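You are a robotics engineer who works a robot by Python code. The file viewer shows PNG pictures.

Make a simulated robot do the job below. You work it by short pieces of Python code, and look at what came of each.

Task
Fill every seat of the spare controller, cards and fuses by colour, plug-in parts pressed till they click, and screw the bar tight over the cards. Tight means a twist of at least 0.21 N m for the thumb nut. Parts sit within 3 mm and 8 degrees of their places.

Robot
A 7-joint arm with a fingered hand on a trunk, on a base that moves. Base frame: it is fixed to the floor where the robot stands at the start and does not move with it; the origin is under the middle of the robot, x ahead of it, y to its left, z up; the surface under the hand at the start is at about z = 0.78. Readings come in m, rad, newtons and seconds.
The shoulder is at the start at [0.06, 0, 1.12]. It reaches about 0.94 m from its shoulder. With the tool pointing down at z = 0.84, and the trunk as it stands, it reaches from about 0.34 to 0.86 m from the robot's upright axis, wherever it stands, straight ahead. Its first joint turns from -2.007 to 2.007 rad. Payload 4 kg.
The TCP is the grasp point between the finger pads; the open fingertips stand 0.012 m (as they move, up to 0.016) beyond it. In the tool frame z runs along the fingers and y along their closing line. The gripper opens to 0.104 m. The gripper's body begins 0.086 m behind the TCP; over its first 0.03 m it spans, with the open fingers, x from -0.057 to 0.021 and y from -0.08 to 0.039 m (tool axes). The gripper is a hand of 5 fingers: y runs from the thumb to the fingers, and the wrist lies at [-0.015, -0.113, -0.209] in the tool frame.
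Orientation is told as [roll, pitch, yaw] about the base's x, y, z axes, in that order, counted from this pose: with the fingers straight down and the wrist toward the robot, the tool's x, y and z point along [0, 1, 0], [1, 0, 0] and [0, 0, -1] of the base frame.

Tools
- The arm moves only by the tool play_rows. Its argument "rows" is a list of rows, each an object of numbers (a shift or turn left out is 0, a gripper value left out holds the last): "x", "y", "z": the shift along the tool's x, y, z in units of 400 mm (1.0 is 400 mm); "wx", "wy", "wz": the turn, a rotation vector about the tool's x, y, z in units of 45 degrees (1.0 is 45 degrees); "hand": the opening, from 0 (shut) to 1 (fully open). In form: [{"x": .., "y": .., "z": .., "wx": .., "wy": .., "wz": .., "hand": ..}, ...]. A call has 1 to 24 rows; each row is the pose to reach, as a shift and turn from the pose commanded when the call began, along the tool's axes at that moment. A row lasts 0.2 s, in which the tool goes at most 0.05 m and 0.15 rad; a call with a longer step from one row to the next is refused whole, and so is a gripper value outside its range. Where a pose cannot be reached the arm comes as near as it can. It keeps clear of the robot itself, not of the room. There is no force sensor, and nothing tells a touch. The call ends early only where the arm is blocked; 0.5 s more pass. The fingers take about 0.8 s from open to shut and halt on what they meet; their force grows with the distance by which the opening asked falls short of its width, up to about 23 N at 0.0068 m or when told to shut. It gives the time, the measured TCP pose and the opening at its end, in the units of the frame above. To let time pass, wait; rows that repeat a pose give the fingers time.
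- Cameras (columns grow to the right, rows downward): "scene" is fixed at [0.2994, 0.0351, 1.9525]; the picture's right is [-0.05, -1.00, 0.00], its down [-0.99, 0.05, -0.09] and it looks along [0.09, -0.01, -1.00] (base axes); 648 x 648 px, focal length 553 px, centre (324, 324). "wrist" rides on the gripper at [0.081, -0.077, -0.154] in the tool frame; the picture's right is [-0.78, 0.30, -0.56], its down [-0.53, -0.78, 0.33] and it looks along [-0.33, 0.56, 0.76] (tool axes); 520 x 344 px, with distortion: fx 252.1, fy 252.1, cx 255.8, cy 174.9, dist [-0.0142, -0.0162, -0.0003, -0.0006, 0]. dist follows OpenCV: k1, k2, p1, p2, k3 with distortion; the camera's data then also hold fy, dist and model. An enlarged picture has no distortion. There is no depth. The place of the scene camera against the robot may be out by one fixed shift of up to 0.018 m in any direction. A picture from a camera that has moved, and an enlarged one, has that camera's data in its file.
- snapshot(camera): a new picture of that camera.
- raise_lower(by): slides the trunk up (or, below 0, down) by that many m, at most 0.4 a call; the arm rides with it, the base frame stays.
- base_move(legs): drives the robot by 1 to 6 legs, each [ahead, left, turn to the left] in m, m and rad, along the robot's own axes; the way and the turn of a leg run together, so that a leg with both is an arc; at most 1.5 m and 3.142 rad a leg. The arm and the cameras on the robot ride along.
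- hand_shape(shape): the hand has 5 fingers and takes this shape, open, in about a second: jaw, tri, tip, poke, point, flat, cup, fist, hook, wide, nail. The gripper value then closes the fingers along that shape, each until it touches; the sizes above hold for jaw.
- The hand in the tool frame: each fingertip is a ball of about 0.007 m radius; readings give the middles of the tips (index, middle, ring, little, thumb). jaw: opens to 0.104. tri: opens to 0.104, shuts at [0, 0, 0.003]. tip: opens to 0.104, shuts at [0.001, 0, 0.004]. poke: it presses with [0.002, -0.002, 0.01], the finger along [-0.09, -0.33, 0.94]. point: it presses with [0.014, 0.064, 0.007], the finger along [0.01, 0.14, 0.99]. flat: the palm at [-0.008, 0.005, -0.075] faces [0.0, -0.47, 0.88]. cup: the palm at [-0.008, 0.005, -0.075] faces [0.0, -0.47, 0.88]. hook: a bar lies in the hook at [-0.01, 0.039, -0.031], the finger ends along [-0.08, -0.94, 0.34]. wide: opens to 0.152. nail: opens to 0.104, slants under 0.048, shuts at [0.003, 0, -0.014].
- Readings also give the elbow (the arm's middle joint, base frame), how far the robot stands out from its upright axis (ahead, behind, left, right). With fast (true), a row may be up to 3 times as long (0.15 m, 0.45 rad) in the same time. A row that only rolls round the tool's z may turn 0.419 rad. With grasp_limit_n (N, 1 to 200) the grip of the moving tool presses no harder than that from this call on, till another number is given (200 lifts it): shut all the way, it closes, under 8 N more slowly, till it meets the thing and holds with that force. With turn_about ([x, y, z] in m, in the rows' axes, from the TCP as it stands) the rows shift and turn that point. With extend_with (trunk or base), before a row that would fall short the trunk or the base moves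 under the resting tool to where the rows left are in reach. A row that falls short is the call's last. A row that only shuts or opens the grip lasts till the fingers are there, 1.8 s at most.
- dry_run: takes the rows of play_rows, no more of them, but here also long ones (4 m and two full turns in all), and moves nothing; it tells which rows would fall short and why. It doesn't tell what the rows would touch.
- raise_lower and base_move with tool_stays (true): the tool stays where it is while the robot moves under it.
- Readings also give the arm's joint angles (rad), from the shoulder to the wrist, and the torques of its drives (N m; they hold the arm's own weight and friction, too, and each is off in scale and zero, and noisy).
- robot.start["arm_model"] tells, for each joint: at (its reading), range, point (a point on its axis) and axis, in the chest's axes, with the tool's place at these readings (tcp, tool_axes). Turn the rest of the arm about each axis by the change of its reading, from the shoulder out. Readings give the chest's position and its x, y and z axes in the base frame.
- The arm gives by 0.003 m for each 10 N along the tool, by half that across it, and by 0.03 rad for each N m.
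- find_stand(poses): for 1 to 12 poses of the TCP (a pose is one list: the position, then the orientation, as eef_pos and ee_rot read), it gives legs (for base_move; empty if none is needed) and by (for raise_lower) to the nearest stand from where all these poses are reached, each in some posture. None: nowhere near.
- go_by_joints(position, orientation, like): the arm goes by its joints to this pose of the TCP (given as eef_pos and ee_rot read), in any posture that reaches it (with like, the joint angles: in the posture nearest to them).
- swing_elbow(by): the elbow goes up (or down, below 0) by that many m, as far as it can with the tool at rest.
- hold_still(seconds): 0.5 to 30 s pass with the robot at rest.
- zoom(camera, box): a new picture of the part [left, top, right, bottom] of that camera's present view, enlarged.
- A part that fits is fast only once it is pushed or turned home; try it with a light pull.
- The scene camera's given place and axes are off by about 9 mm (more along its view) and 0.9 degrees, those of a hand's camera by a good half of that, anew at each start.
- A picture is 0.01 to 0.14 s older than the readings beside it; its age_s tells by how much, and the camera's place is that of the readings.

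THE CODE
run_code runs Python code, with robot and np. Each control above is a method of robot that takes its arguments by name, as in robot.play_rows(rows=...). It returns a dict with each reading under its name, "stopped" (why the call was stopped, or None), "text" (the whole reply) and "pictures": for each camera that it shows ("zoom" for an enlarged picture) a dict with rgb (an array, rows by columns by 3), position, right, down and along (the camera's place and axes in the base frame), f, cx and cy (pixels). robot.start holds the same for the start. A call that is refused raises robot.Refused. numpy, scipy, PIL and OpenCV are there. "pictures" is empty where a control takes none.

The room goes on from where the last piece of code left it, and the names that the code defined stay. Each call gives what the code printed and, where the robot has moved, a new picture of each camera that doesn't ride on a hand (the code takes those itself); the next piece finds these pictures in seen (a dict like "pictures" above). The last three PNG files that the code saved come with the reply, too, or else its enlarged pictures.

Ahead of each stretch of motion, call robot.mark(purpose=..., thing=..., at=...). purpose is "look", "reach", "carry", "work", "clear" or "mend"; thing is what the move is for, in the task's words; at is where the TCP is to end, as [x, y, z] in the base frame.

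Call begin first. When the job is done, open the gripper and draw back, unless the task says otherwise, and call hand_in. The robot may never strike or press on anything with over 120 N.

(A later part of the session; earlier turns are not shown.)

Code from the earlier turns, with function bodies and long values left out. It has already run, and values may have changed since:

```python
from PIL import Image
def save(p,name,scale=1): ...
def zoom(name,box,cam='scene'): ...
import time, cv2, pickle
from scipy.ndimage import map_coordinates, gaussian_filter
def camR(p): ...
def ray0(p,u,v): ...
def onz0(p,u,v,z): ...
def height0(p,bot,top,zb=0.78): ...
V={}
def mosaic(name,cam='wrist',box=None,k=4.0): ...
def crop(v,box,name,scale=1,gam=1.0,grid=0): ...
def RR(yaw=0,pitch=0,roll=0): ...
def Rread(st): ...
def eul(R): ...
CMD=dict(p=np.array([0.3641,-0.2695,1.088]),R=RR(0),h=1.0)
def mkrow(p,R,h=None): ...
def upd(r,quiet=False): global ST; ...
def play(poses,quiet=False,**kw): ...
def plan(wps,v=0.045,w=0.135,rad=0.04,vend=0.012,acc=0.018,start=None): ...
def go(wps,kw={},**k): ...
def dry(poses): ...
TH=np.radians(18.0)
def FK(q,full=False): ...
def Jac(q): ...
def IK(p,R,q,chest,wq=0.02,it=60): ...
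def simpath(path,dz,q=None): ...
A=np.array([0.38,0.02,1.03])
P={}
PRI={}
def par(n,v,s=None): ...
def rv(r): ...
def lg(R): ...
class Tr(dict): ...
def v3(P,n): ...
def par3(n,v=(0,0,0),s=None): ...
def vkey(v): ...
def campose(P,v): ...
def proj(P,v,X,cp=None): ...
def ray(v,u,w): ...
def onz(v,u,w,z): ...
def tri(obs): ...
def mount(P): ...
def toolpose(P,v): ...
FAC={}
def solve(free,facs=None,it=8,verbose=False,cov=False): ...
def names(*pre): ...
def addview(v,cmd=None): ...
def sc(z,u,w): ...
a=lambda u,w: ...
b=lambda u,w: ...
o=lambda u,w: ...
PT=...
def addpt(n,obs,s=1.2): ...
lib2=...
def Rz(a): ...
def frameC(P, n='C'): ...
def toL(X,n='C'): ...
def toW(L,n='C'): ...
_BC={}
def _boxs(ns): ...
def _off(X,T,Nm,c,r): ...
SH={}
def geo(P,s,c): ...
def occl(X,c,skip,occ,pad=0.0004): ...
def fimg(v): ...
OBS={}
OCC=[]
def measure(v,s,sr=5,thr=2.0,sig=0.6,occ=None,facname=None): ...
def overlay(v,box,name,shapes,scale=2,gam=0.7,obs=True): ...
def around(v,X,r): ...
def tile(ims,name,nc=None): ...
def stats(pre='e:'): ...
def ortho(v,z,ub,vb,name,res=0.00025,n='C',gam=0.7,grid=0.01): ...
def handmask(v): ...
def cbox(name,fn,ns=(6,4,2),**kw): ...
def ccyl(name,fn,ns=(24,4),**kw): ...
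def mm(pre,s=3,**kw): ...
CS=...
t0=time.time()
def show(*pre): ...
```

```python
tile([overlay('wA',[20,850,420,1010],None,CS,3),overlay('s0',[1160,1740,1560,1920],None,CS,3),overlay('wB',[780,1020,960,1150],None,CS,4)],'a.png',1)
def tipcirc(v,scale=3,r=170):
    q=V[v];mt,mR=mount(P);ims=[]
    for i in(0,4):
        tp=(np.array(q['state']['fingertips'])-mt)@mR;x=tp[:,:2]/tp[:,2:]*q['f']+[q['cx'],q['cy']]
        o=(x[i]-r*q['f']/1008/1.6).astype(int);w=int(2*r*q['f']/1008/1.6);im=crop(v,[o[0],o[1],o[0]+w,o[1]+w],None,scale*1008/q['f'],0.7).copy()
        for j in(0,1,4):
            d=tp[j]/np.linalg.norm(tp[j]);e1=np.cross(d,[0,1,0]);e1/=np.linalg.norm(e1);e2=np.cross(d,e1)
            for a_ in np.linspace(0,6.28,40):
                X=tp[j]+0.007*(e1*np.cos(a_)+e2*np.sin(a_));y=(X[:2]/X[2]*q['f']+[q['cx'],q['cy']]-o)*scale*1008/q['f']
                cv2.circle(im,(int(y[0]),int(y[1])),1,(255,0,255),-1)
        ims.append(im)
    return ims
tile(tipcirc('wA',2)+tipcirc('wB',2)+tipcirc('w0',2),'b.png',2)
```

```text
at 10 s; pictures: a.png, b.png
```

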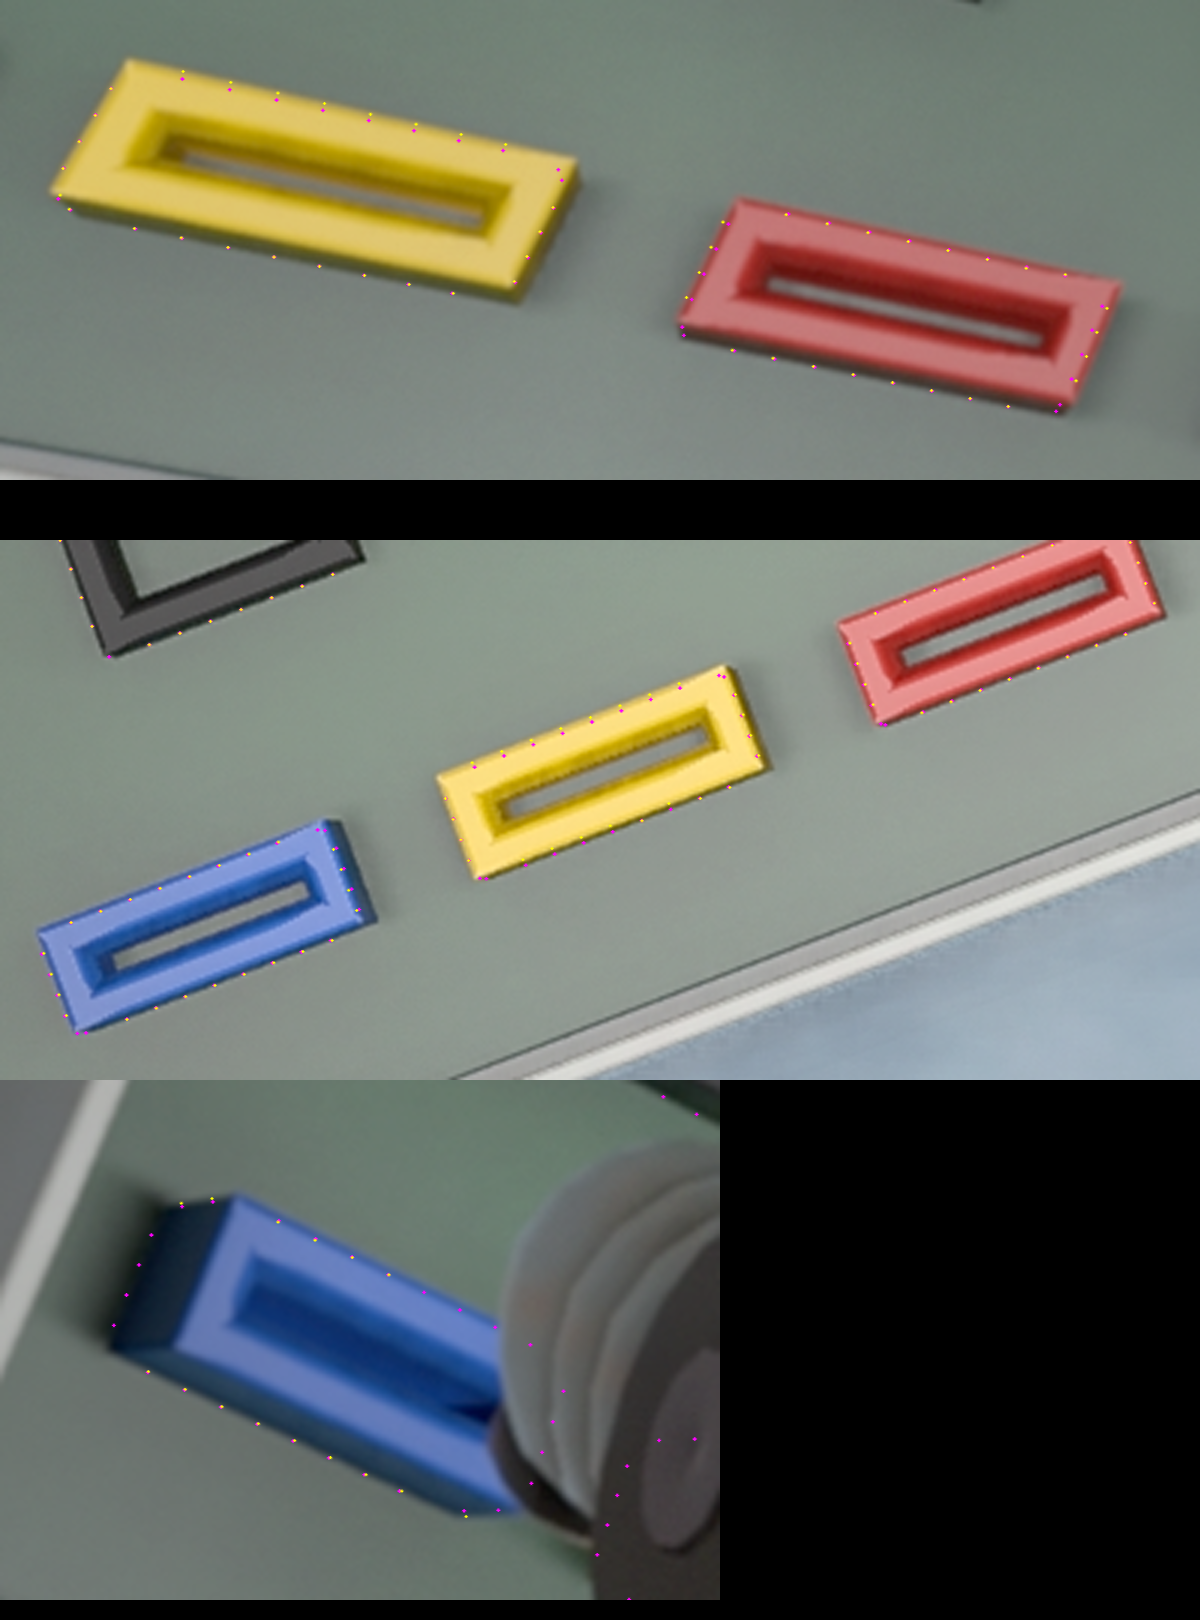

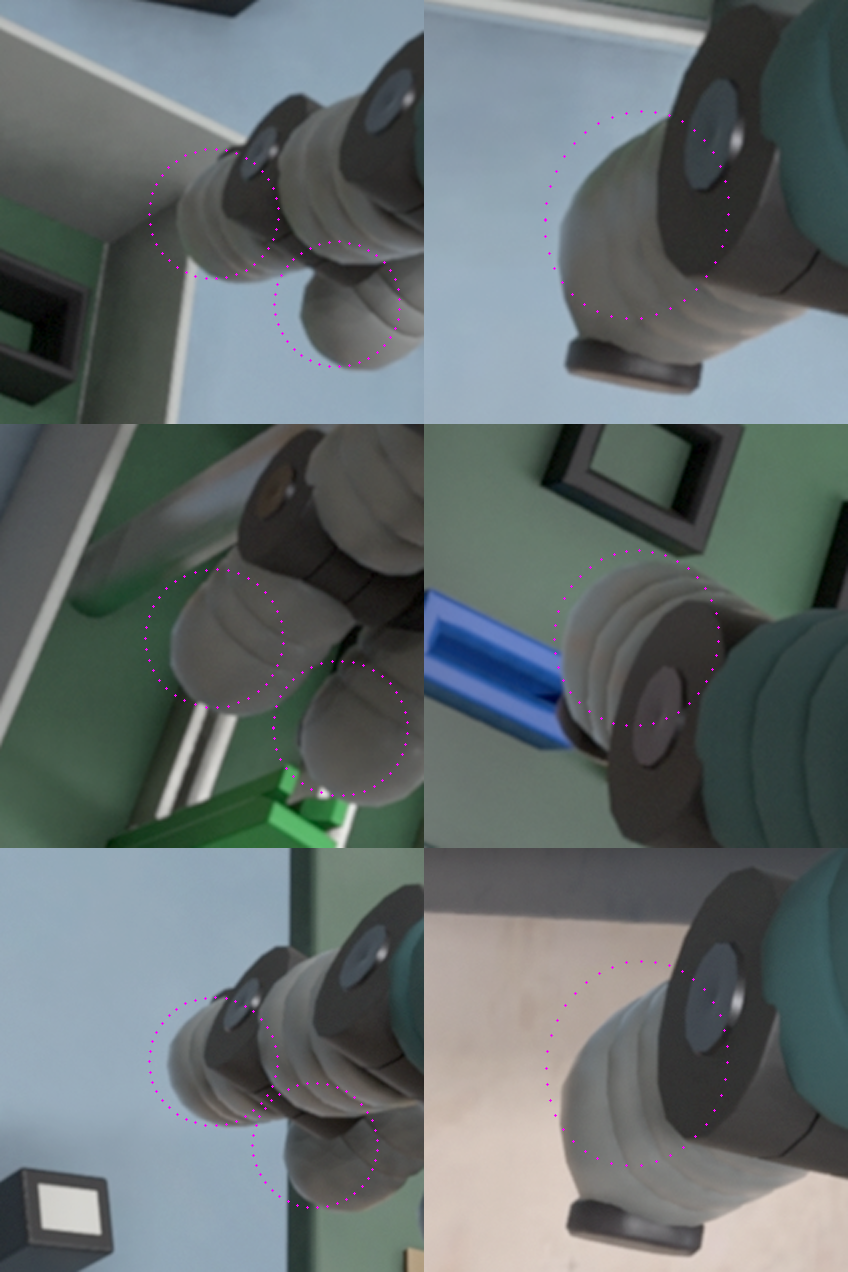

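```python
_geo0=geo
def geo(P,s,c):
    d=SH[s]
    if d['k']!='arc': return _geo0(P,s,c)
    X0,Rc,r=d['f'](P);w=X0-c;w/=np.linalg.norm(w);e1=Rc[:,0]-w*(Rc[:,0]@w);e1/=np.linalg.norm(e1);e2=np.cross(w,e1)
    a_=np.radians(d['a'])[:,None];N=np.cos(a_)*e1+np.sin(a_)*e2
    return X0+r*N,-np.sin(a_)*e1+np.cos(a_)*e2,N,np.ones(len(N),bool)
par('tip.r',0.0072,0.0004);par('tip.rt',0.0078,0.0006)
def addtip(v,i,a0,a1,sr=6,sig=3.0):
    s='tip%d%s'%(i,v);tp=np.array(V[v]['state']['fingertips'][i])
    def f(P):
        p,R=toolpose(P,v);return p+R@tp,campose(P,v)[1],P['tip.rt' if i==4 else 'tip.r']
    SH[s]=dict(k='arc',f=f,a=np.linspace(a0,a1,10))
    mk=V[v].pop('mask',None);n=measure(v,s,sr,sig=sig*V[v]['f']/1008,occ=[])
    if mk is not None: V[v]['mask']=mk
    return s
def crect(name,fn,ns=(6,3),**kw):
    def f(P):
        u,v,z,lu,lv=fn(P);o,R=frameC(P);return o+R@[u,v,z],R,(lu,lv)
    SH[name]=dict(k='rect',f=f,ns=ns,**kw)
def drop(s):
    for k in list(FAC):
        if k.endswith(':'+s): FAC.pop(k);OBS.pop(k,None)
mm('c.',fl2=33.2,fw2=11.3,fl3=27,fw3=5.8,wl2=50,ww2=17.6,wl3=41.5,ww3=10)
P['c.fd']=0.048;P['c.fz']=0.8125;P['c.fu']=-0.1201;P['c.fv']=-0.1039
for i in range(4):
    drop('fs%d'%i);CS.remove('fs%d'%i)
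    crect('fo%d'%i,lambda P,i=i:(P['c.fu']+i*P['c.fd'],P['c.fv'],P['c.fz'],P['c.fl2'],P['c.fw2']),(8,4),skip=['fs%d'%i])
    crect('fi%d'%i,lambda P,i=i:(P['c.fu']+i*P['c.fd'],P['c.fv'],P['c.fz'],P['c.fl3'],P['c.fw3']),(6,2),skip=['fs%d'%i]);CS+=['fo%d'%i,'fi%d'%i]
drop('ws');CS.remove('ws')
crect('wo',lambda P:(P['c.wu'],P['c.wv'],P['c.wz'],P['c.wl2'],P['c.ww2']),(10,5),skip=['ws']);crect('wi',lambda P:(P['c.wu'],P['c.wv'],P['c.wz'],P['c.wl3'],P['c.ww3']),(8,3),skip=['ws']);CS+=['wo','wi']
# free objects: pose (x,y,z top centre, yaw of the thin/short axis, small tilts)
def objpose(P,n):
    return v3(P,n+'.p'),rv([P[n+'.rx'],P[n+'.ry'],0])@Rz(P[n+'.a']-np.pi/2)
def newobj(n,p,a,st=1e-4):
    par3(n+'.p',p,0.01);par(n+'.a',a,0.2);par(n+'.rx',0,st);par(n+'.ry',0,st)
def oshape(name,k,posef,fn,ns,**kw):
    def f(P):
        o,R=posef(P);c,dim=fn(P);return o+R@c,R,dim
    SH[name]=dict(k=k,f=f,ns=ns,**kw)
mm('d.fuse.',l=30,w=8,h=15,r=1.2);PRI['d.fuse.r']=(0.0012,0.0003)
fusef=lambda P:([0,0,-P['d.fuse.h']/2],(P['d.fuse.l'],P['d.fuse.w'],P['d.fuse.h'],P['d.fuse.r']))
FU=['Fr','Fb','Fg','Fy']
for n,pt in zip(FU,[(470,229),(348,277),(224,324),(101,373)]):
    newobj(n,onz(*sc('f1',*pt),0.8205),P['C.a'],0.02);oshape(n,'box',lambda P,n=n:objpose(P,n),fusef,(8,4,4))
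    FAC['z:'+n]=(lambda P,n=n:np.array([(P[n+'.p2']-P['Fr.p2'])/0.0002]),0)
P['M.t0']+=0.002;P['M.t1']-=0.001;P['M.t2']+=0.0017
TP=[('wA',0,90,200),('wA',1,80,200),('wB',0,80,200),('wB',1,80,200),('w0',0,90,200),('w0',1,80,190),('wB',4,170,250)]
for sr in(6,4,3,3):
    for v in('s0','w0','wA','wB'):
        for s in CS+FU: measure(v,s,min(sr,4) if s[0] in'fw' else sr)
    ts=[addtip(*t,sr=sr+3) for t in TP]
    sd=solve(list(P),it=4,cov=True)
show('c.','C.','S.','M.','d.','F','tip');print(v3(sd,'M.t'),v3(sd,'M.r'))
for v in('w0','wA','wB'): print(v,FAC['pose:'+v][0](P))
tile([overlay('wA',[20,850,420,1010],None,CS,2.5),overlay('wB',[0,720,560,1040],None,FU,2),overlay('s0',[400,2020,950,2280],None,FU,2)],'a.png',1)
tile([overlay(t[0],around(t[0],SH[s]['f'](P)[0],80),None,[s],2) for t,s in zip(TP,ts)],'b.png',4)
```

```text
M.t0=0.70 M.t1=3.63 M.t2=-0.79 M.r0=-1.32 M.r1=-0.10 M.r2=-2.65 S.t0=5.72 S.t1=12.51 S.t2=-14.11 S.r0=-12.63 S.r1=7.41 S.r2=4.31 C.x=451.04 C.y=132.88 C.a=319.50 c.zb=798.90 c.fu=-119.70 c.fd=47.96 c.fv=-103.97 c.fz=812.14 c.fl=34.50 c.fw=12.00 c.ru=-104.75 c.rd=59.99 c.rv=-58.88 c.rz=807.66 c.rl=30.56 c.rw=24.46 c.cu=105.28 c.cd=60.01 c.cv=-85.89 c.cz=807.29 c.cD=33.80 c.wu=145.23 c.wv=-15.90 c.wz=809.37 c.wl=50.50 c.ww=18.30 c.nu=148.32 c.nv=59.06 c.nz=818.79 c.nl=66.73 c.nw=24.68 c.su=-109.70 c.sd=31.99 c.sv=34.00 c.sl=42.79 c.sw=8.87 c.sz=810.63 c.gL=56.91 c.gw=13.88 c.gz=858.80 c.gt=4.50 c.pu0=-139.71 c.pu1=80.18 c.pv=33.95 c.pD=13.86 c.pz=899.31 c.tz=923.00 c.tD=5.80 c.bu0=-159.31 c.bu1=199.68 c.bv=102.41 c.bz=854.25 c.bt=2.36 tip.r=6.54 tip.rt=7.79 c.fl2=33.69 c.fw2=11.62 c.fl3=28.07 c.fw3=5.91 c.wl2=50.85 c.ww2=18.87 c.wl3=41.48 c.ww3=10.31 d.fuse.l=29.76 d.fuse.w=8.74 d.fuse.h=15.58 d.fuse.r=1.23 Fr.p0=254.81 Fr.p1=326.45 Fr.p2=818.03 Fr.a=321.69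 Fr.rx=6.93 Fr.ry=17.78 Fb.p0=239.01 Fb.p1=374.08 Fb.p2=818.16 Fb.a=315.75 Fb.rx=-14.91 Fb.ry=3.71 Fg.p0=223.26 Fg.p1=421.78 Fg.p2=818.00 Fg.a=320.31 Fg.rx=-8.02 Fg.ry=10.46 Fy.p0=207.37 Fy.p1=469.36 Fy.p2=818.04 Fy.a=310.90 Fy.rx=-1.04 Fy.ry=-34.49
[0.0005 0.0006 0.0008] [0.0018 0.0017 0.0025]
w0 [-0.124   0.1058 -0.2062 -0.2167 -0.4118 -0.0726]
wA [ 0.1727 -1.0334  1.1502 -0.2589 -0.9229  0.0355]
wB [-0.0758  0.7739  1.5697  0.1934  0.6578  0.2267]
at 10 s; pictures: a.png, b.png
```

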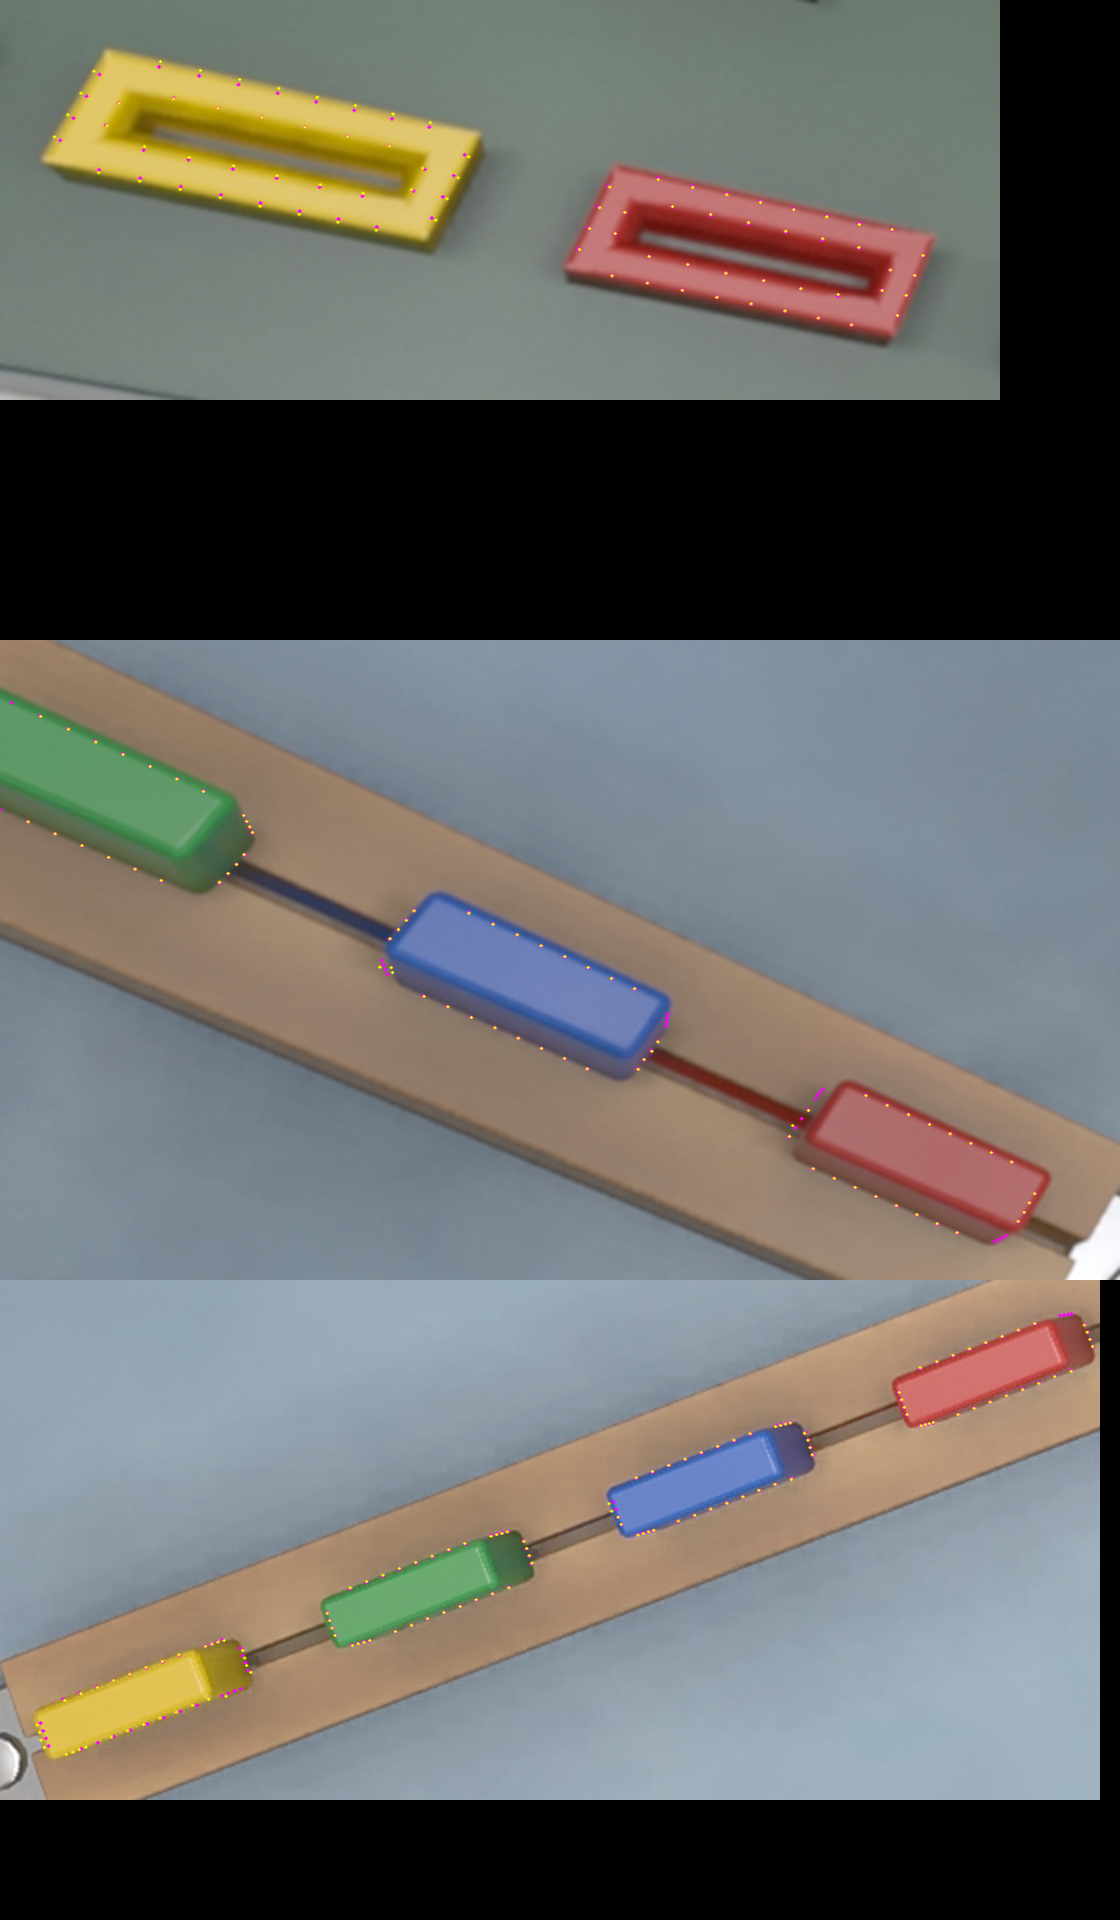

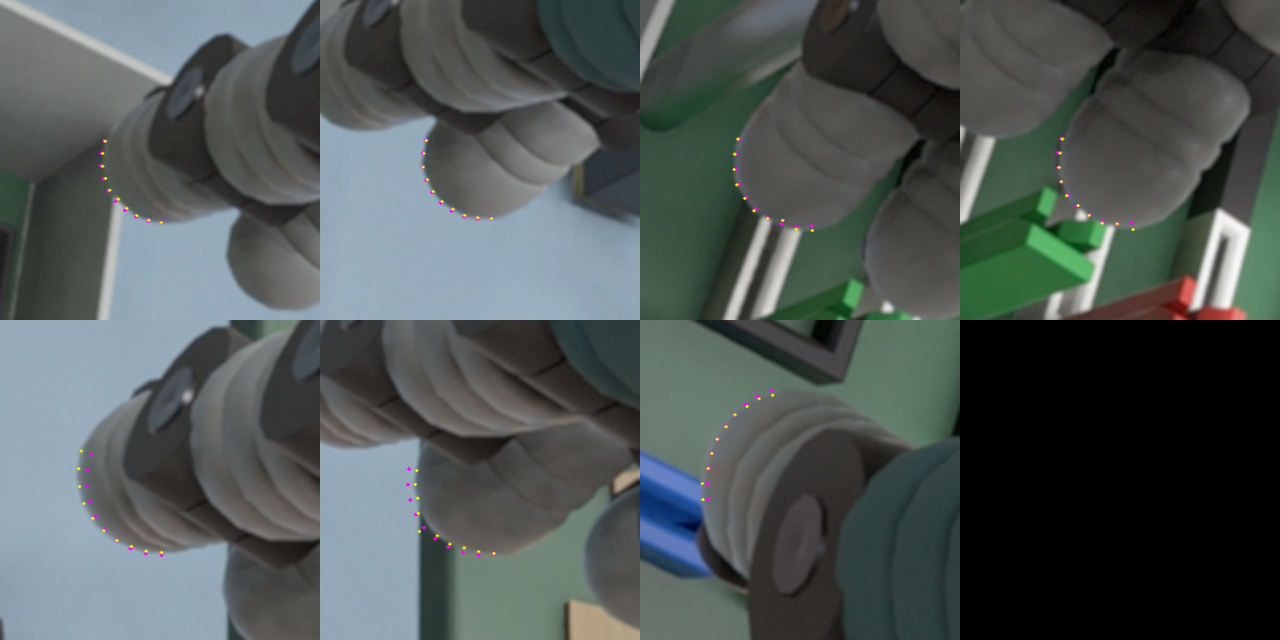

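```python
for n in names('c.'):
    if n not in('c.su','c.sv','c.sd','c.rd','c.cd'): PRI[n]=(P[n],0.02)
PRI['c.fd']=(0.048,0.00002)
def seatoff(shapes,key):
    par('j.'+key+'u',0,0.0004);par('j.'+key+'v',0,0.0004)
    for s in shapes:
        f0=SH[s]['f']
        def f(P,f0=f0):
            o,R,d=f0(P);return o+R@[P['j.'+key+'u'],P['j.'+key+'v'],0],R,d
        SH[s]['f']=f
for i in range(4): seatoff(['fs%d'%i,'fo%d'%i,'fi%d'%i],'f%d'%i)
for i in range(3): seatoff(['rs%d'%i],'r%d'%i)
for i in range(2): seatoff(['cs%d'%i],'c%d'%i)
for i in range(6): seatoff([k+str(i) for k in('sb','gn','gf','on','of')],'s%d'%i)
src=lib2[lib2.index('def measure'):lib2.index('def overlay')]
src=src.replace("    H,Wd=q['rgb']","    n*=np.where(((proj(P,v,X+1e-4*(lambda w:w*np.sign((w*Nm).sum(1))[:,None])(np.cross(T,X-c)),cp)-x)*n).sum(1)<0,-1,1)[:,None]\n    H,Wd=q['rgb']")
src=src.replace(";j=sco.argmax(1)","\n    if SH[s].get('outer'): sco=np.where(pk&(G>np.maximum(thr*1.5,SH[s]['outer']*G.max(1,keepdims=True))),100+s2,0)\n    j=sco.argmax(1)")
exec(src)
for n in FU: SH[n]['outer']=0.45
for sr in(4,3,3):
    for v in('s0','w0','wA','wB'):
        for s in CS+FU: measure(v,s,sr)
    ts=[addtip(*t,sr=sr+3) for t in TP]
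    sd=solve(list(P),it=4,cov=True)
show('c.','C.','S.','M.','d.','F','tip','j.')
V['wA']['cmd']=(A,RR(0.1));V['wB']['cmd']=(np.array([0.30,0.27,0.97]),RR(TH))
def bias(v):
    p,R=toolpose(P,v);c=V[v]['cmd'];return p-c[0],lg(R@c[1].T)
for v in('wA','wB'): print(v,FAC['pose:'+v][0](P),bias(v))
def look(name,box=(150,120,330,320),k=5,shapes=None,extra=(),srs=(14,7,4,3),pr=True):
    mosaic(name,'wrist',list(box),k);addview(name,(CMD['p'].copy(),CMD['R'].copy()));handmask(name)
    if shapes: register(name,shapes,extra,srs,pr)
def register(name,shapes,extra=(),srs=(14,7,4,3),pr=True):
    for sr in srs:
        n=sum(measure(name,s,sr) for s in shapes)
        fk=[k for k in FAC if k.startswith('e:'+name+':') or k=='pose:'+name]
        sd=solve(names(name+'.')+list(extra),fk,it=6,cov=True)
    r=np.concatenate([FAC[k][0](P)*OBS[k][3] for k in fk if k in OBS] or [np.zeros(1)]);b_=bias(name)
    if pr: print(name,'n',n,'med|r| %.2f in %.2f'%(np.median(np.abs(r)),np.mean(np.abs(r)<1)),'true-cmd mm',(b_[0]*1000).round(2),'mrad',(b_[1]*1000).round(1),'sd',(v3(sd,name+'.t')*1000).round(2))
YA=P['C.a']
g=v3(P,'Fr.p')+[0,0,-0.0015]
robot.mark(purpose='reach',thing='red fuse',at=g.tolist())
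go([(g+[0,0,0.06],RR(YA),0.25),(g+[0,0,0.028],None,None)])
look('w1',(0,0,400,344),4)
overlay('w1',[0,0,1600,1376],'a.png',CS+FU,0.8)
```

```text
M.t0=-0.14 M.t1=4.79 M.t2=2.02 M.r0=-2.37 M.r1=-0.85 M.r2=-2.45 S.t0=7.19 S.t1=12.72 S.t2=-17.02 S.r0=-13.52 S.r1=7.43 S.r2=4.09 C.x=452.59 C.y=132.11 C.a=319.87 c.zb=795.44 c.fu=-119.84 c.fd=48.00 c.fv=-104.00 c.fz=808.64 c.fl=34.50 c.fw=12.00 c.ru=-104.78 c.rd=60.00 c.rv=-58.92 c.rz=804.13 c.rl=30.58 c.rw=24.49 c.cu=105.34 c.cd=60.00 c.cv=-86.03 c.cz=803.83 c.cD=33.82 c.wu=145.33 c.wv=-16.00 c.wz=805.88 c.wl=50.50 c.ww=18.30 c.nu=148.46 c.nv=58.99 c.nz=815.32 c.nl=66.77 c.nw=24.71 c.su=-109.70 c.sd=32.00 c.sv=34.00 c.sl=42.75 c.sw=8.86 c.sz=807.21 c.gL=56.95 c.gw=13.88 c.gz=855.31 c.gt=4.74 c.pu0=-139.70 c.pu1=80.27 c.pv=33.94 c.pD=13.86 c.pz=895.92 c.tz=919.63 c.tD=5.82 c.bu0=-159.22 c.bu1=199.85 c.bv=102.40 c.bz=850.77 c.bt=2.43 tip.r=6.92 tip.rt=8.13 c.fl2=33.70 c.fw2=11.62 c.fl3=28.06 c.fw3=5.88 c.wl2=50.88 c.ww2=18.88 c.wl3=41.50 c.ww3=10.32 d.fuse.l=29.16 d.fuse.w=8.71 d.fuse.h=19.41 d.fuse.r=1.10 Fr.p0=256.48 Fr.p1=325.04 Fr.p2=820.69 Fr.a=323.94 Fr.rx=7.23 Fr.ry=20.06 Fb.p0=240.77 Fb.p1=372.36 Fb.p2=820.82 Fb.a=317.07 Fb.rx=6.19 Fb.ry=12.93 Fg.p0=224.68 Fg.p1=419.68 Fg.p2=820.50 Fg.a=320.14 Fg.rx=16.36 Fg.ry=-9.10 Fy.p0=209.27 Fy.p1=467.10 Fy.p2=820.68 Fy.a=318.68 Fy.rx=8.54 Fy.ry=8.91 j.f0u=0.04 j.f0v=0.08 j.f1u=-0.07 j.f1v=0.09 j.f2u=0.05 j.f2v=-0.04 j.f3u=-0.02 j.f3v=-0.12 j.r0u=-0.00 j.r0v=0.02 j.r1u=-0.01 j.r1v=-0.00 j.r2u=0.01 j.r2v=-0.02 j.c0u=-0.04 j.c0v=0.02 j.c1u=0.04 j.c1v=-0.02 j.s0u=0.05 j.s0v=-0.01 j.s1u=0.03 j.s1v=0.02 j.s2u=-0.08 j.s2v=0.04 j.s3u=-0.04 j.s3v=-0.04 j.s4u=0.04 j.s4v=0.01 j.s5u=0.01 j.s5v=-0.03
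wA [ 0.1948 -0.9213  0.5403 -0.1676 -0.5797  0.0416] (array([ 0.0009,  0.0027, -0.0005]), array([-0.001 ,  0.0008, -0.0016]))
wB [-0.2072  0.644   0.2799 -0.0011  0.4824  0.0733] (array([ 0.0019, -0.0002,  0.0009]), array([-0.0042,  0.0045, -0.0039]))
t 11.3 pos [0.2577, 0.3248, 0.8486] rot [0.003, 0.004, 0.319] err mm [ 1.2 -0.2  1.4] mrad [ 2.  5. -1.] gap 0.0252 stopped None tq [0.06, -16.71, 0.64, 0.29, -0.1, -0.84, 0.09]
at 11 s; pictures: scene, a.png
```

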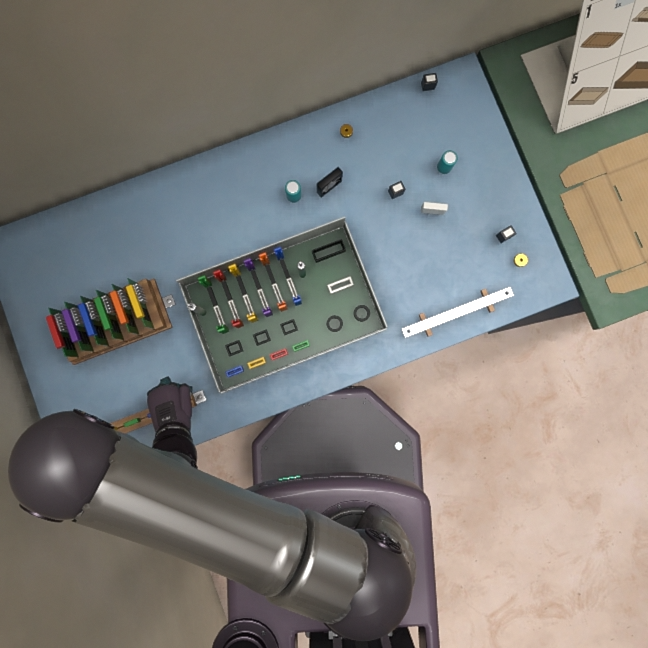

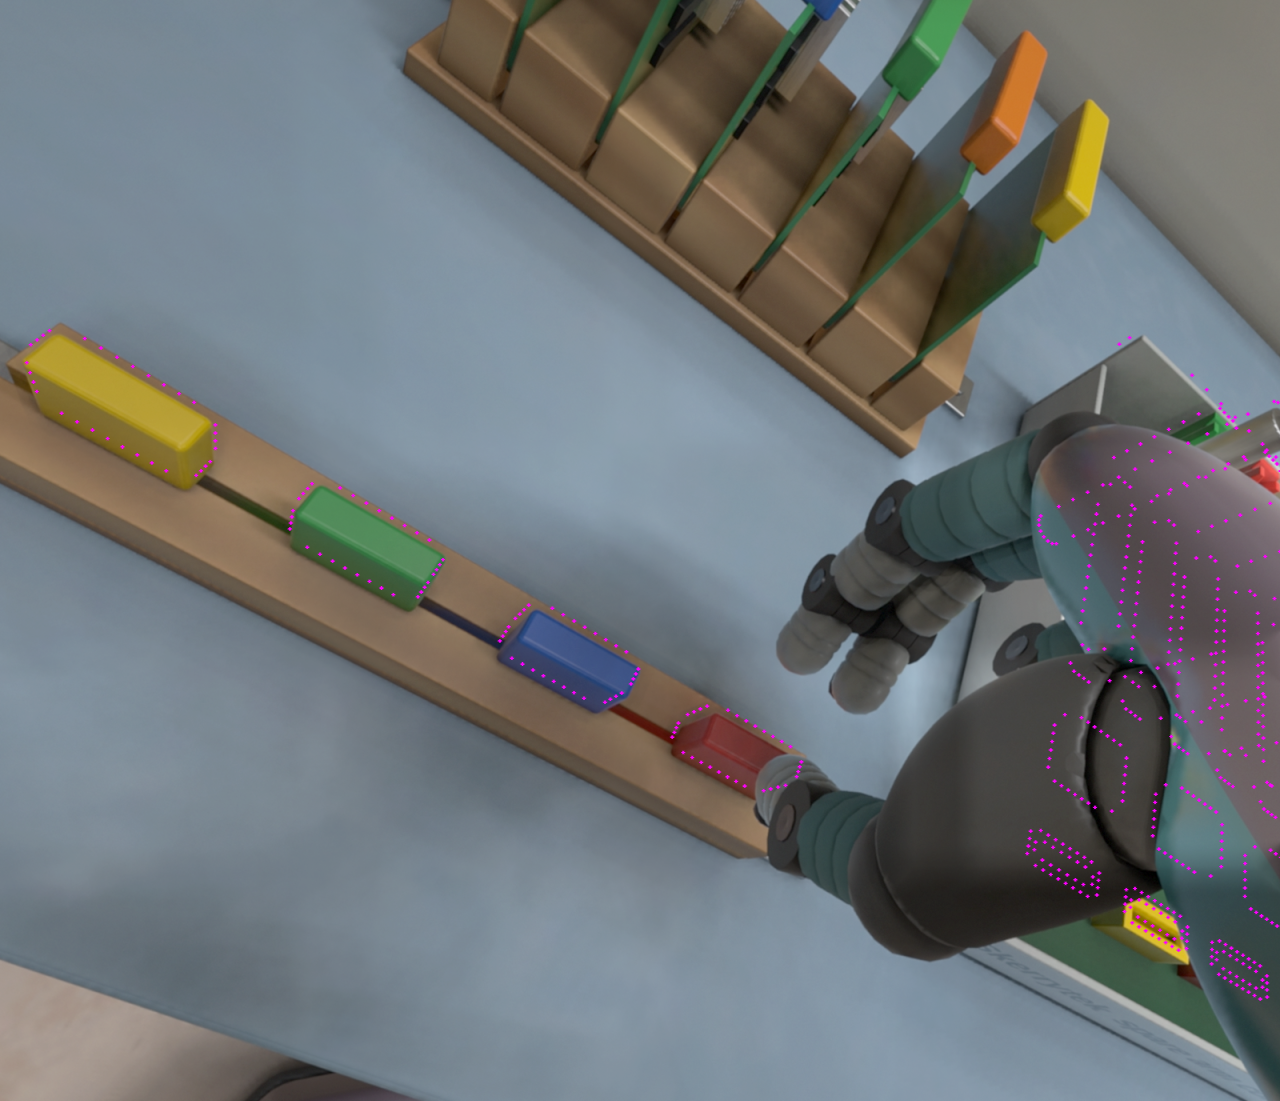

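```python
c_=lambda u,w:('w1',u/.8,w/.8)
PT['wallL'].append(c_(1143,337));PT['rtN'].append(c_(962,417))
PT['rbR']=[sc('rk2',525,403),b(586,480),c_(913,449)];PT['rbL']=[b(136,189),c_(407,51)]
PT['Fb']=[sc('f1',348,277),b(197,662),c_(580,655)];PT['Fg']=[sc('f1',224,324),c_(367,541)];PT['Fy']=[sc('f1',101,373),c_(118,390)]
PT['Ky']=[sc('rk2',297,244),b(668,266),c_(1082,156)];PT['Ko']=[sc('rk2',200,279),b(606,219),c_(1013,88)];PT['Kg']=[sc('rk2',104,315),b(539,166)];PT['Kb']=[sc('rk1',278,263),b(467,109)]
PT['byN']=[b(551,435),c_(915,358)]
PT['byT']=[sc('rk2',355,398),c_(1038,266)];PT['byF']=[sc('rk2',256,108),b(698,216)]
PT['stL']=[sc('f1',46,354),c_(59,323)]
for n in ['wallL','rtN','rbR','rbL','Fb','Fg','Fy','Ky','Ko','Kg','Kb','byN','byT','byF','stL']: addpt(n,PT[n],2.0)
sd=solve([n for n in P],it=6,cov=True)
for n in ['wallL','rtN','rbR','rbL','Fb','Fg','Fy','Ky','Ko','Kg','Kb','byN','byT','byF','stL']: print(n,(toL(v3(P,'pt.'+n+'.'))*1000).round(1),(FAC['pt:'+n][0](P)*2).round(1))
print(bias('w1'))
ortho('s0',0.88,[-0.43,-0.18],[0.0,0.16],'a.png',0.00022)
crop('w1',[950,0,1450,600],'b.png',2,0.7,50)
crop('wB',[150,0,1000,680],'c.png',1.5,0.7,50)
```

```text
wallL [-159.2  103.3  849.5] [-0.2  1.3  1.5  1.3 -2.9 -1.   1.5 -1.7]
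rtN [-190.1   73.1  781.3] [-1.1 -1.  -1.4  2.3  1.  -0.1]
rbR [-211.9   30.4  787.3] [-5.1 -1.   0.5  2.6  0.2  0.8]
rbL [-429.2   33.8  783.9] [ 1.   1.7 -0.8 -1.3]
Fb [-294.9 -125.4  818.6] [-2.1  0.4  1.9  6.  -0.7 -1.2]
Fg [-345.7 -125.1  814.1] [ 0.6  0.2 -0.1 -0.3]
Fy [-395.  -125.5  819.5] [-3.9  0.9  0.7  0.8]
Ky [-239.9   86.   886.4] [-1.7  1.   4.5 -0.3 -1.   0.9]
Ko [-272.1   86.5  885.2] [-0.1  1.3  2.5 -2.2 -1.   1.1]
Kg [-304.7   87.4  883. ] [-0.3  0.1  0.1  0.2]
Kb [-336.7   86.7  883.7] [-0.8  0.2  0.4  0.5]
byN [-244.3   22.   828.3] [ -0.5 -17.5   0.4   3. ]
byT [-239.3   34.3  876.6] [ 6.6  0.5 -0.7 -2.4]
byF [-240.   134.8  876.4] [-1.8 -0.   0.8  1.8]
stL [-420.1 -110.3  796.9] [-0.7  0.4  0.3  0.2]
(array([ 0.0005,  0.0003, -0.0002]), array([ 0.    ,  0.0042, -0.0013]))
at 11 s; pictures: a.png, b.png, c.png
```

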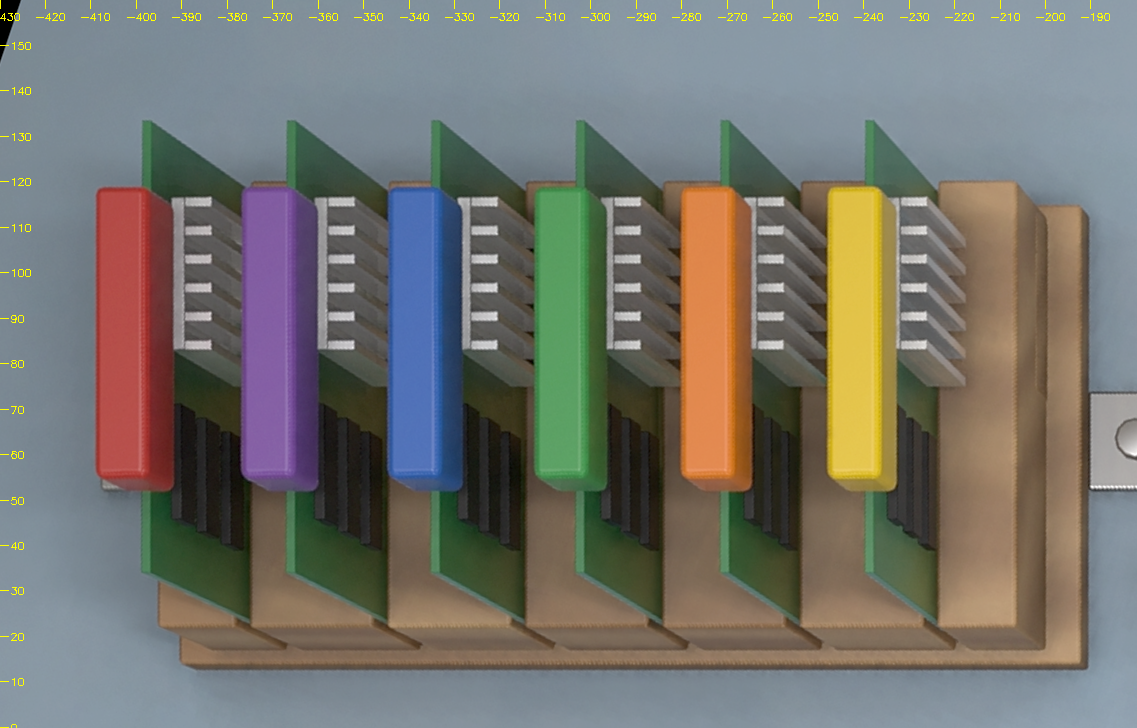

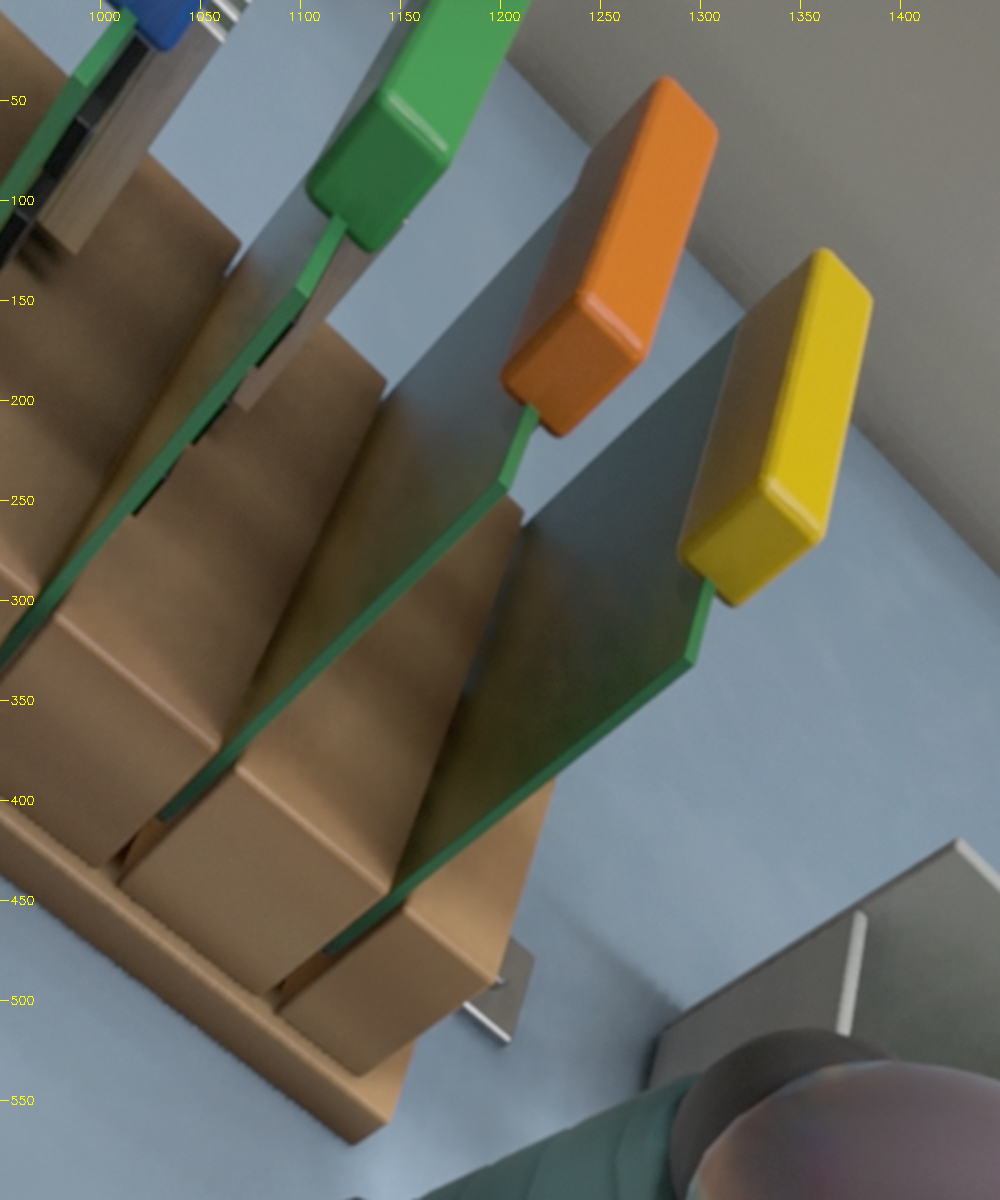

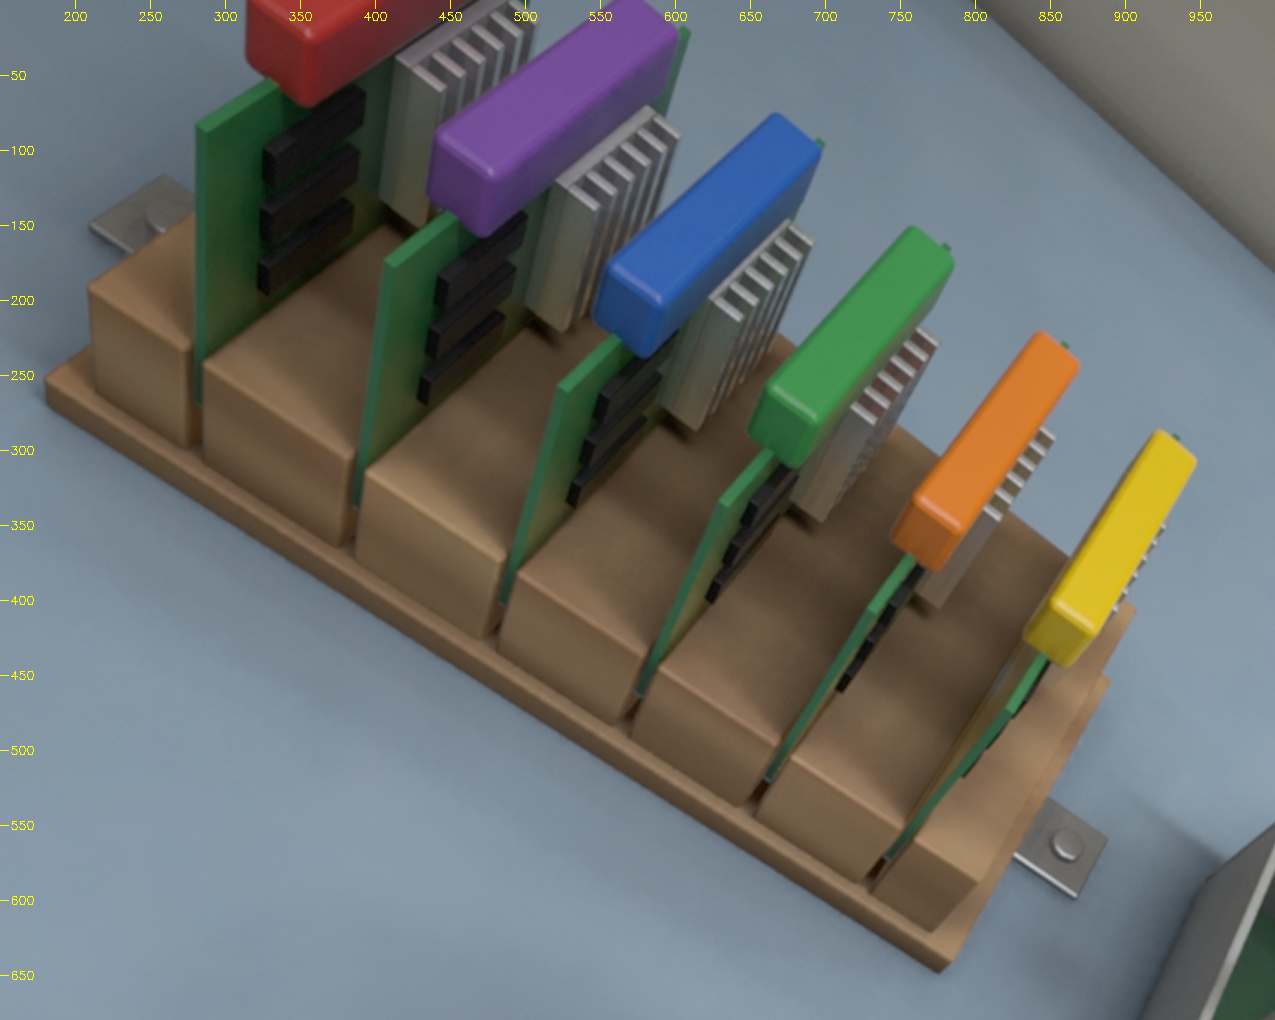

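```python
for n in['byN','Fb','Fg','Fy','Ky','Ko','Kg','Kb']:
    FAC.pop('pt:'+n)
    for i in range(3): P.pop('pt.%s.%d'%(n,i))
mm('d.card.',l=64,w=12,h=16,r=1.5,bl=100,bt=2,bz=15,bh=70);PRI['d.card.r']=(0.0015,0.0003);PRI['d.card.bh']=(0.07,0.01)
gripf=lambda P:([0,0,-P['d.card.h']/2],(P['d.card.w'],P['d.card.l'],P['d.card.h'],P['d.card.r']))
boardf=lambda P:([0,0,-P['d.card.bz']-P['d.card.bh']/2],(P['d.card.bt'],P['d.card.bl'],P['d.card.bh']))
KS=['Ky','Ko','Kg','Kb','Kp','Kr'];KSH=[]
for i,n in enumerate(KS):
    newobj(n,toW([-0.2405-0.032*i,0.0858,0.8855]),P['C.a'],0.008)
    oshape(n,'box',lambda P,n=n:objpose(P,n),gripf,(3,10,3),outer=0.45,skip=[n+'B']);oshape(n+'B','box',lambda P,n=n:objpose(P,n),boardf,(1,10,8),outer=0.5)
    FAC['z:'+n]=(lambda P,n=n:np.array([(P[n+'.p2']-P['Ky.p2'])/0.0001]),0);KSH+=[n,n+'B']
mm('k.',5,u=-320.5,v=85.5,l=217,w=109,z0=779,z1=787,dw=103,dz=813,dl=28.6,sv=-125.2,su=-320,sl=200,sw=30,sz=799)
cbox('rb',lambda P:(P['k.u'],P['k.v'],P['k.z0'],P['k.z1'],P['k.l'],P['k.w']),(20,8,1),skip=['dv%d'%i for i in range(7)][:0])
for i in range(5): cbox('dv%d'%i,lambda P,i=i:(P['k.u']+0.032*(i-2),P['k.v'],P['k.z1'],P['k.dz'],P['k.dl'],P['k.dw']))
for i,sg in((5,1),(6,-1)): cbox('dv%d'%i,lambda P,sg=sg:(P['k.u']+sg*0.091,P['k.v'],P['k.z1'],P['k.dz'],0.018,P['k.dw']))
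cbox('strip',lambda P:(P['k.su'],P['k.sv'],P['k.z0'],P['k.sz'],P['k.sl'],P['k.sw']),(24,4,2))
OCC+=KSH+['dv%d'%i for i in range(7)]+FU
P['d.fuse.h']=0.016;P['d.fuse.l']=0.030
for i,n in enumerate(FU):
    w_=toW([-0.2453-0.05*i,-0.1252,0.815])
    for j in range(3): P[n+'.p%d'%j]=w_[j]
    P[n+'.rx']=P[n+'.ry']=0;PRI[n+'.rx']=PRI[n+'.ry']=(0,0.008)
RS=['rb','strip']
for sr in(8,6,4,3,3):
    for v in('s0','wB','w1'):
        for s in FU+KSH+RS: measure(v,s,sr)
    for s in CS: measure('w1',s,sr)
    TP2=[('w1',0,80,200),('w1',1,80,200),('w1',4,180,260)]
    ts=[addtip(*t,sr=sr+3) for t in TP2]
    sd=solve(list(P),it=4,cov=True)
show('k.','C.','S.','M.','d.','F','tip','c.zb','c.fz')
for n in KS+FU: print(n,(toL(v3(P,n+'.p'))*1000).round(1),round(P[n+'.a']-P['C.a'],4),round(P[n+'.rx'],4),round(P[n+'.ry'],4))
for v in('wA','wB','w1'): print(v,FAC['pose:'+v][0](P),bias(v))
overlay('w1',[0,0,1500,1100],'a.png',FU+KSH+RS+ts,0.9);overlay('wB',[0,0,1000,1100],'b.png',FU+KSH+RS,1.2)
```

```text
M.t0=-0.38 M.t1=4.73 M.t2=2.82 M.r0=-2.98 M.r1=-0.33 M.r2=-3.62 S.t0=6.84 S.t1=10.71 S.t2=-17.91 S.r0=-12.13 S.r1=7.26 S.r2=5.26 C.x=452.37 C.y=131.91 C.a=320.56 c.zb=794.22 c.fz=807.31 tip.r=7.21 tip.rt=8.32 d.fuse.l=28.67 d.fuse.w=8.82 d.fuse.h=21.21 d.fuse.r=1.33 Fr.p0=255.71 Fr.p1=324.47 Fr.p2=821.21 Fr.a=321.96 Fr.rx=2.12 Fr.ry=-3.32 Fb.p0=240.00 Fb.p1=371.88 Fb.p2=821.25 Fb.a=318.70 Fb.rx=3.38 Fb.ry=-4.96 Fg.p0=224.31 Fg.p1=419.34 Fg.p2=821.16 Fg.a=322.22 Fg.rx=-3.37 Fg.ry=-0.29 Fy.p0=208.59 Fy.p1=466.69 Fy.p2=821.10 Fy.a=324.34 Fy.rx=-1.53 Fy.ry=10.21 d.card.l=63.53 d.card.w=11.61 d.card.h=15.58 d.card.r=1.31 d.card.bl=99.75 d.card.bt=2.03 d.card.bz=13.84 d.card.bh=72.80 k.u=-319.44 k.v=83.74 k.l=215.54 k.w=109.32 k.z0=780.37 k.z1=789.23 k.dw=103.00 k.dz=813.00 k.dl=28.60 k.sv=-125.91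 k.su=-319.53 k.sl=199.24 k.sw=29.45 k.sz=800.62
Ky [-239.4   84.2  890.6] -0.0012 0.0009 0.0044
Ko [-271.3   84.1  890.8] -0.0002 0.0014 0.0029
Kg [-303.2   84.1  890.7] 0.0015 0.0042 0.0034
Kb [-335.3   84.1  890.5] -0.0004 -0.0015 0.0029
Kp [-367.1   84.1  890.6] 0.0012 0.0055 0.002
Kr [-399.    84.1  890.6] 0.0008 0.0077 0.0025
Fr [-244.7 -126.   821.2] 0.0014 0.0021 -0.0033
Fb [-294.7 -125.9  821.3] -0.0019 0.0034 -0.005
Fg [-344.7 -125.9  821.2] 0.0017 -0.0034 -0.0003
Fy [-394.5 -125.9  821.1] 0.0038 -0.0015 0.0102
wA [-0.1058 -1.2191  0.2483 -0.2868 -0.4018  0.    ] (array([ 0.0006,  0.0025, -0.0008]), array([-0.0014,  0.0013, -0.0017]))
wB [-0.9342  0.4012 -0.1475 -0.2636  0.3297  0.0504] (array([ 0.0011, -0.0005,  0.0005]), array([-0.005 ,  0.004 , -0.0039]))
w1 [1.0642 0.9956 0.6143 0.502  0.2572 0.7101] (array([0.0008, 0.0004, 0.001 ]), array([ 0.0033,  0.006 , -0.0009]))
at 11 s; pictures: a.png, b.png
```

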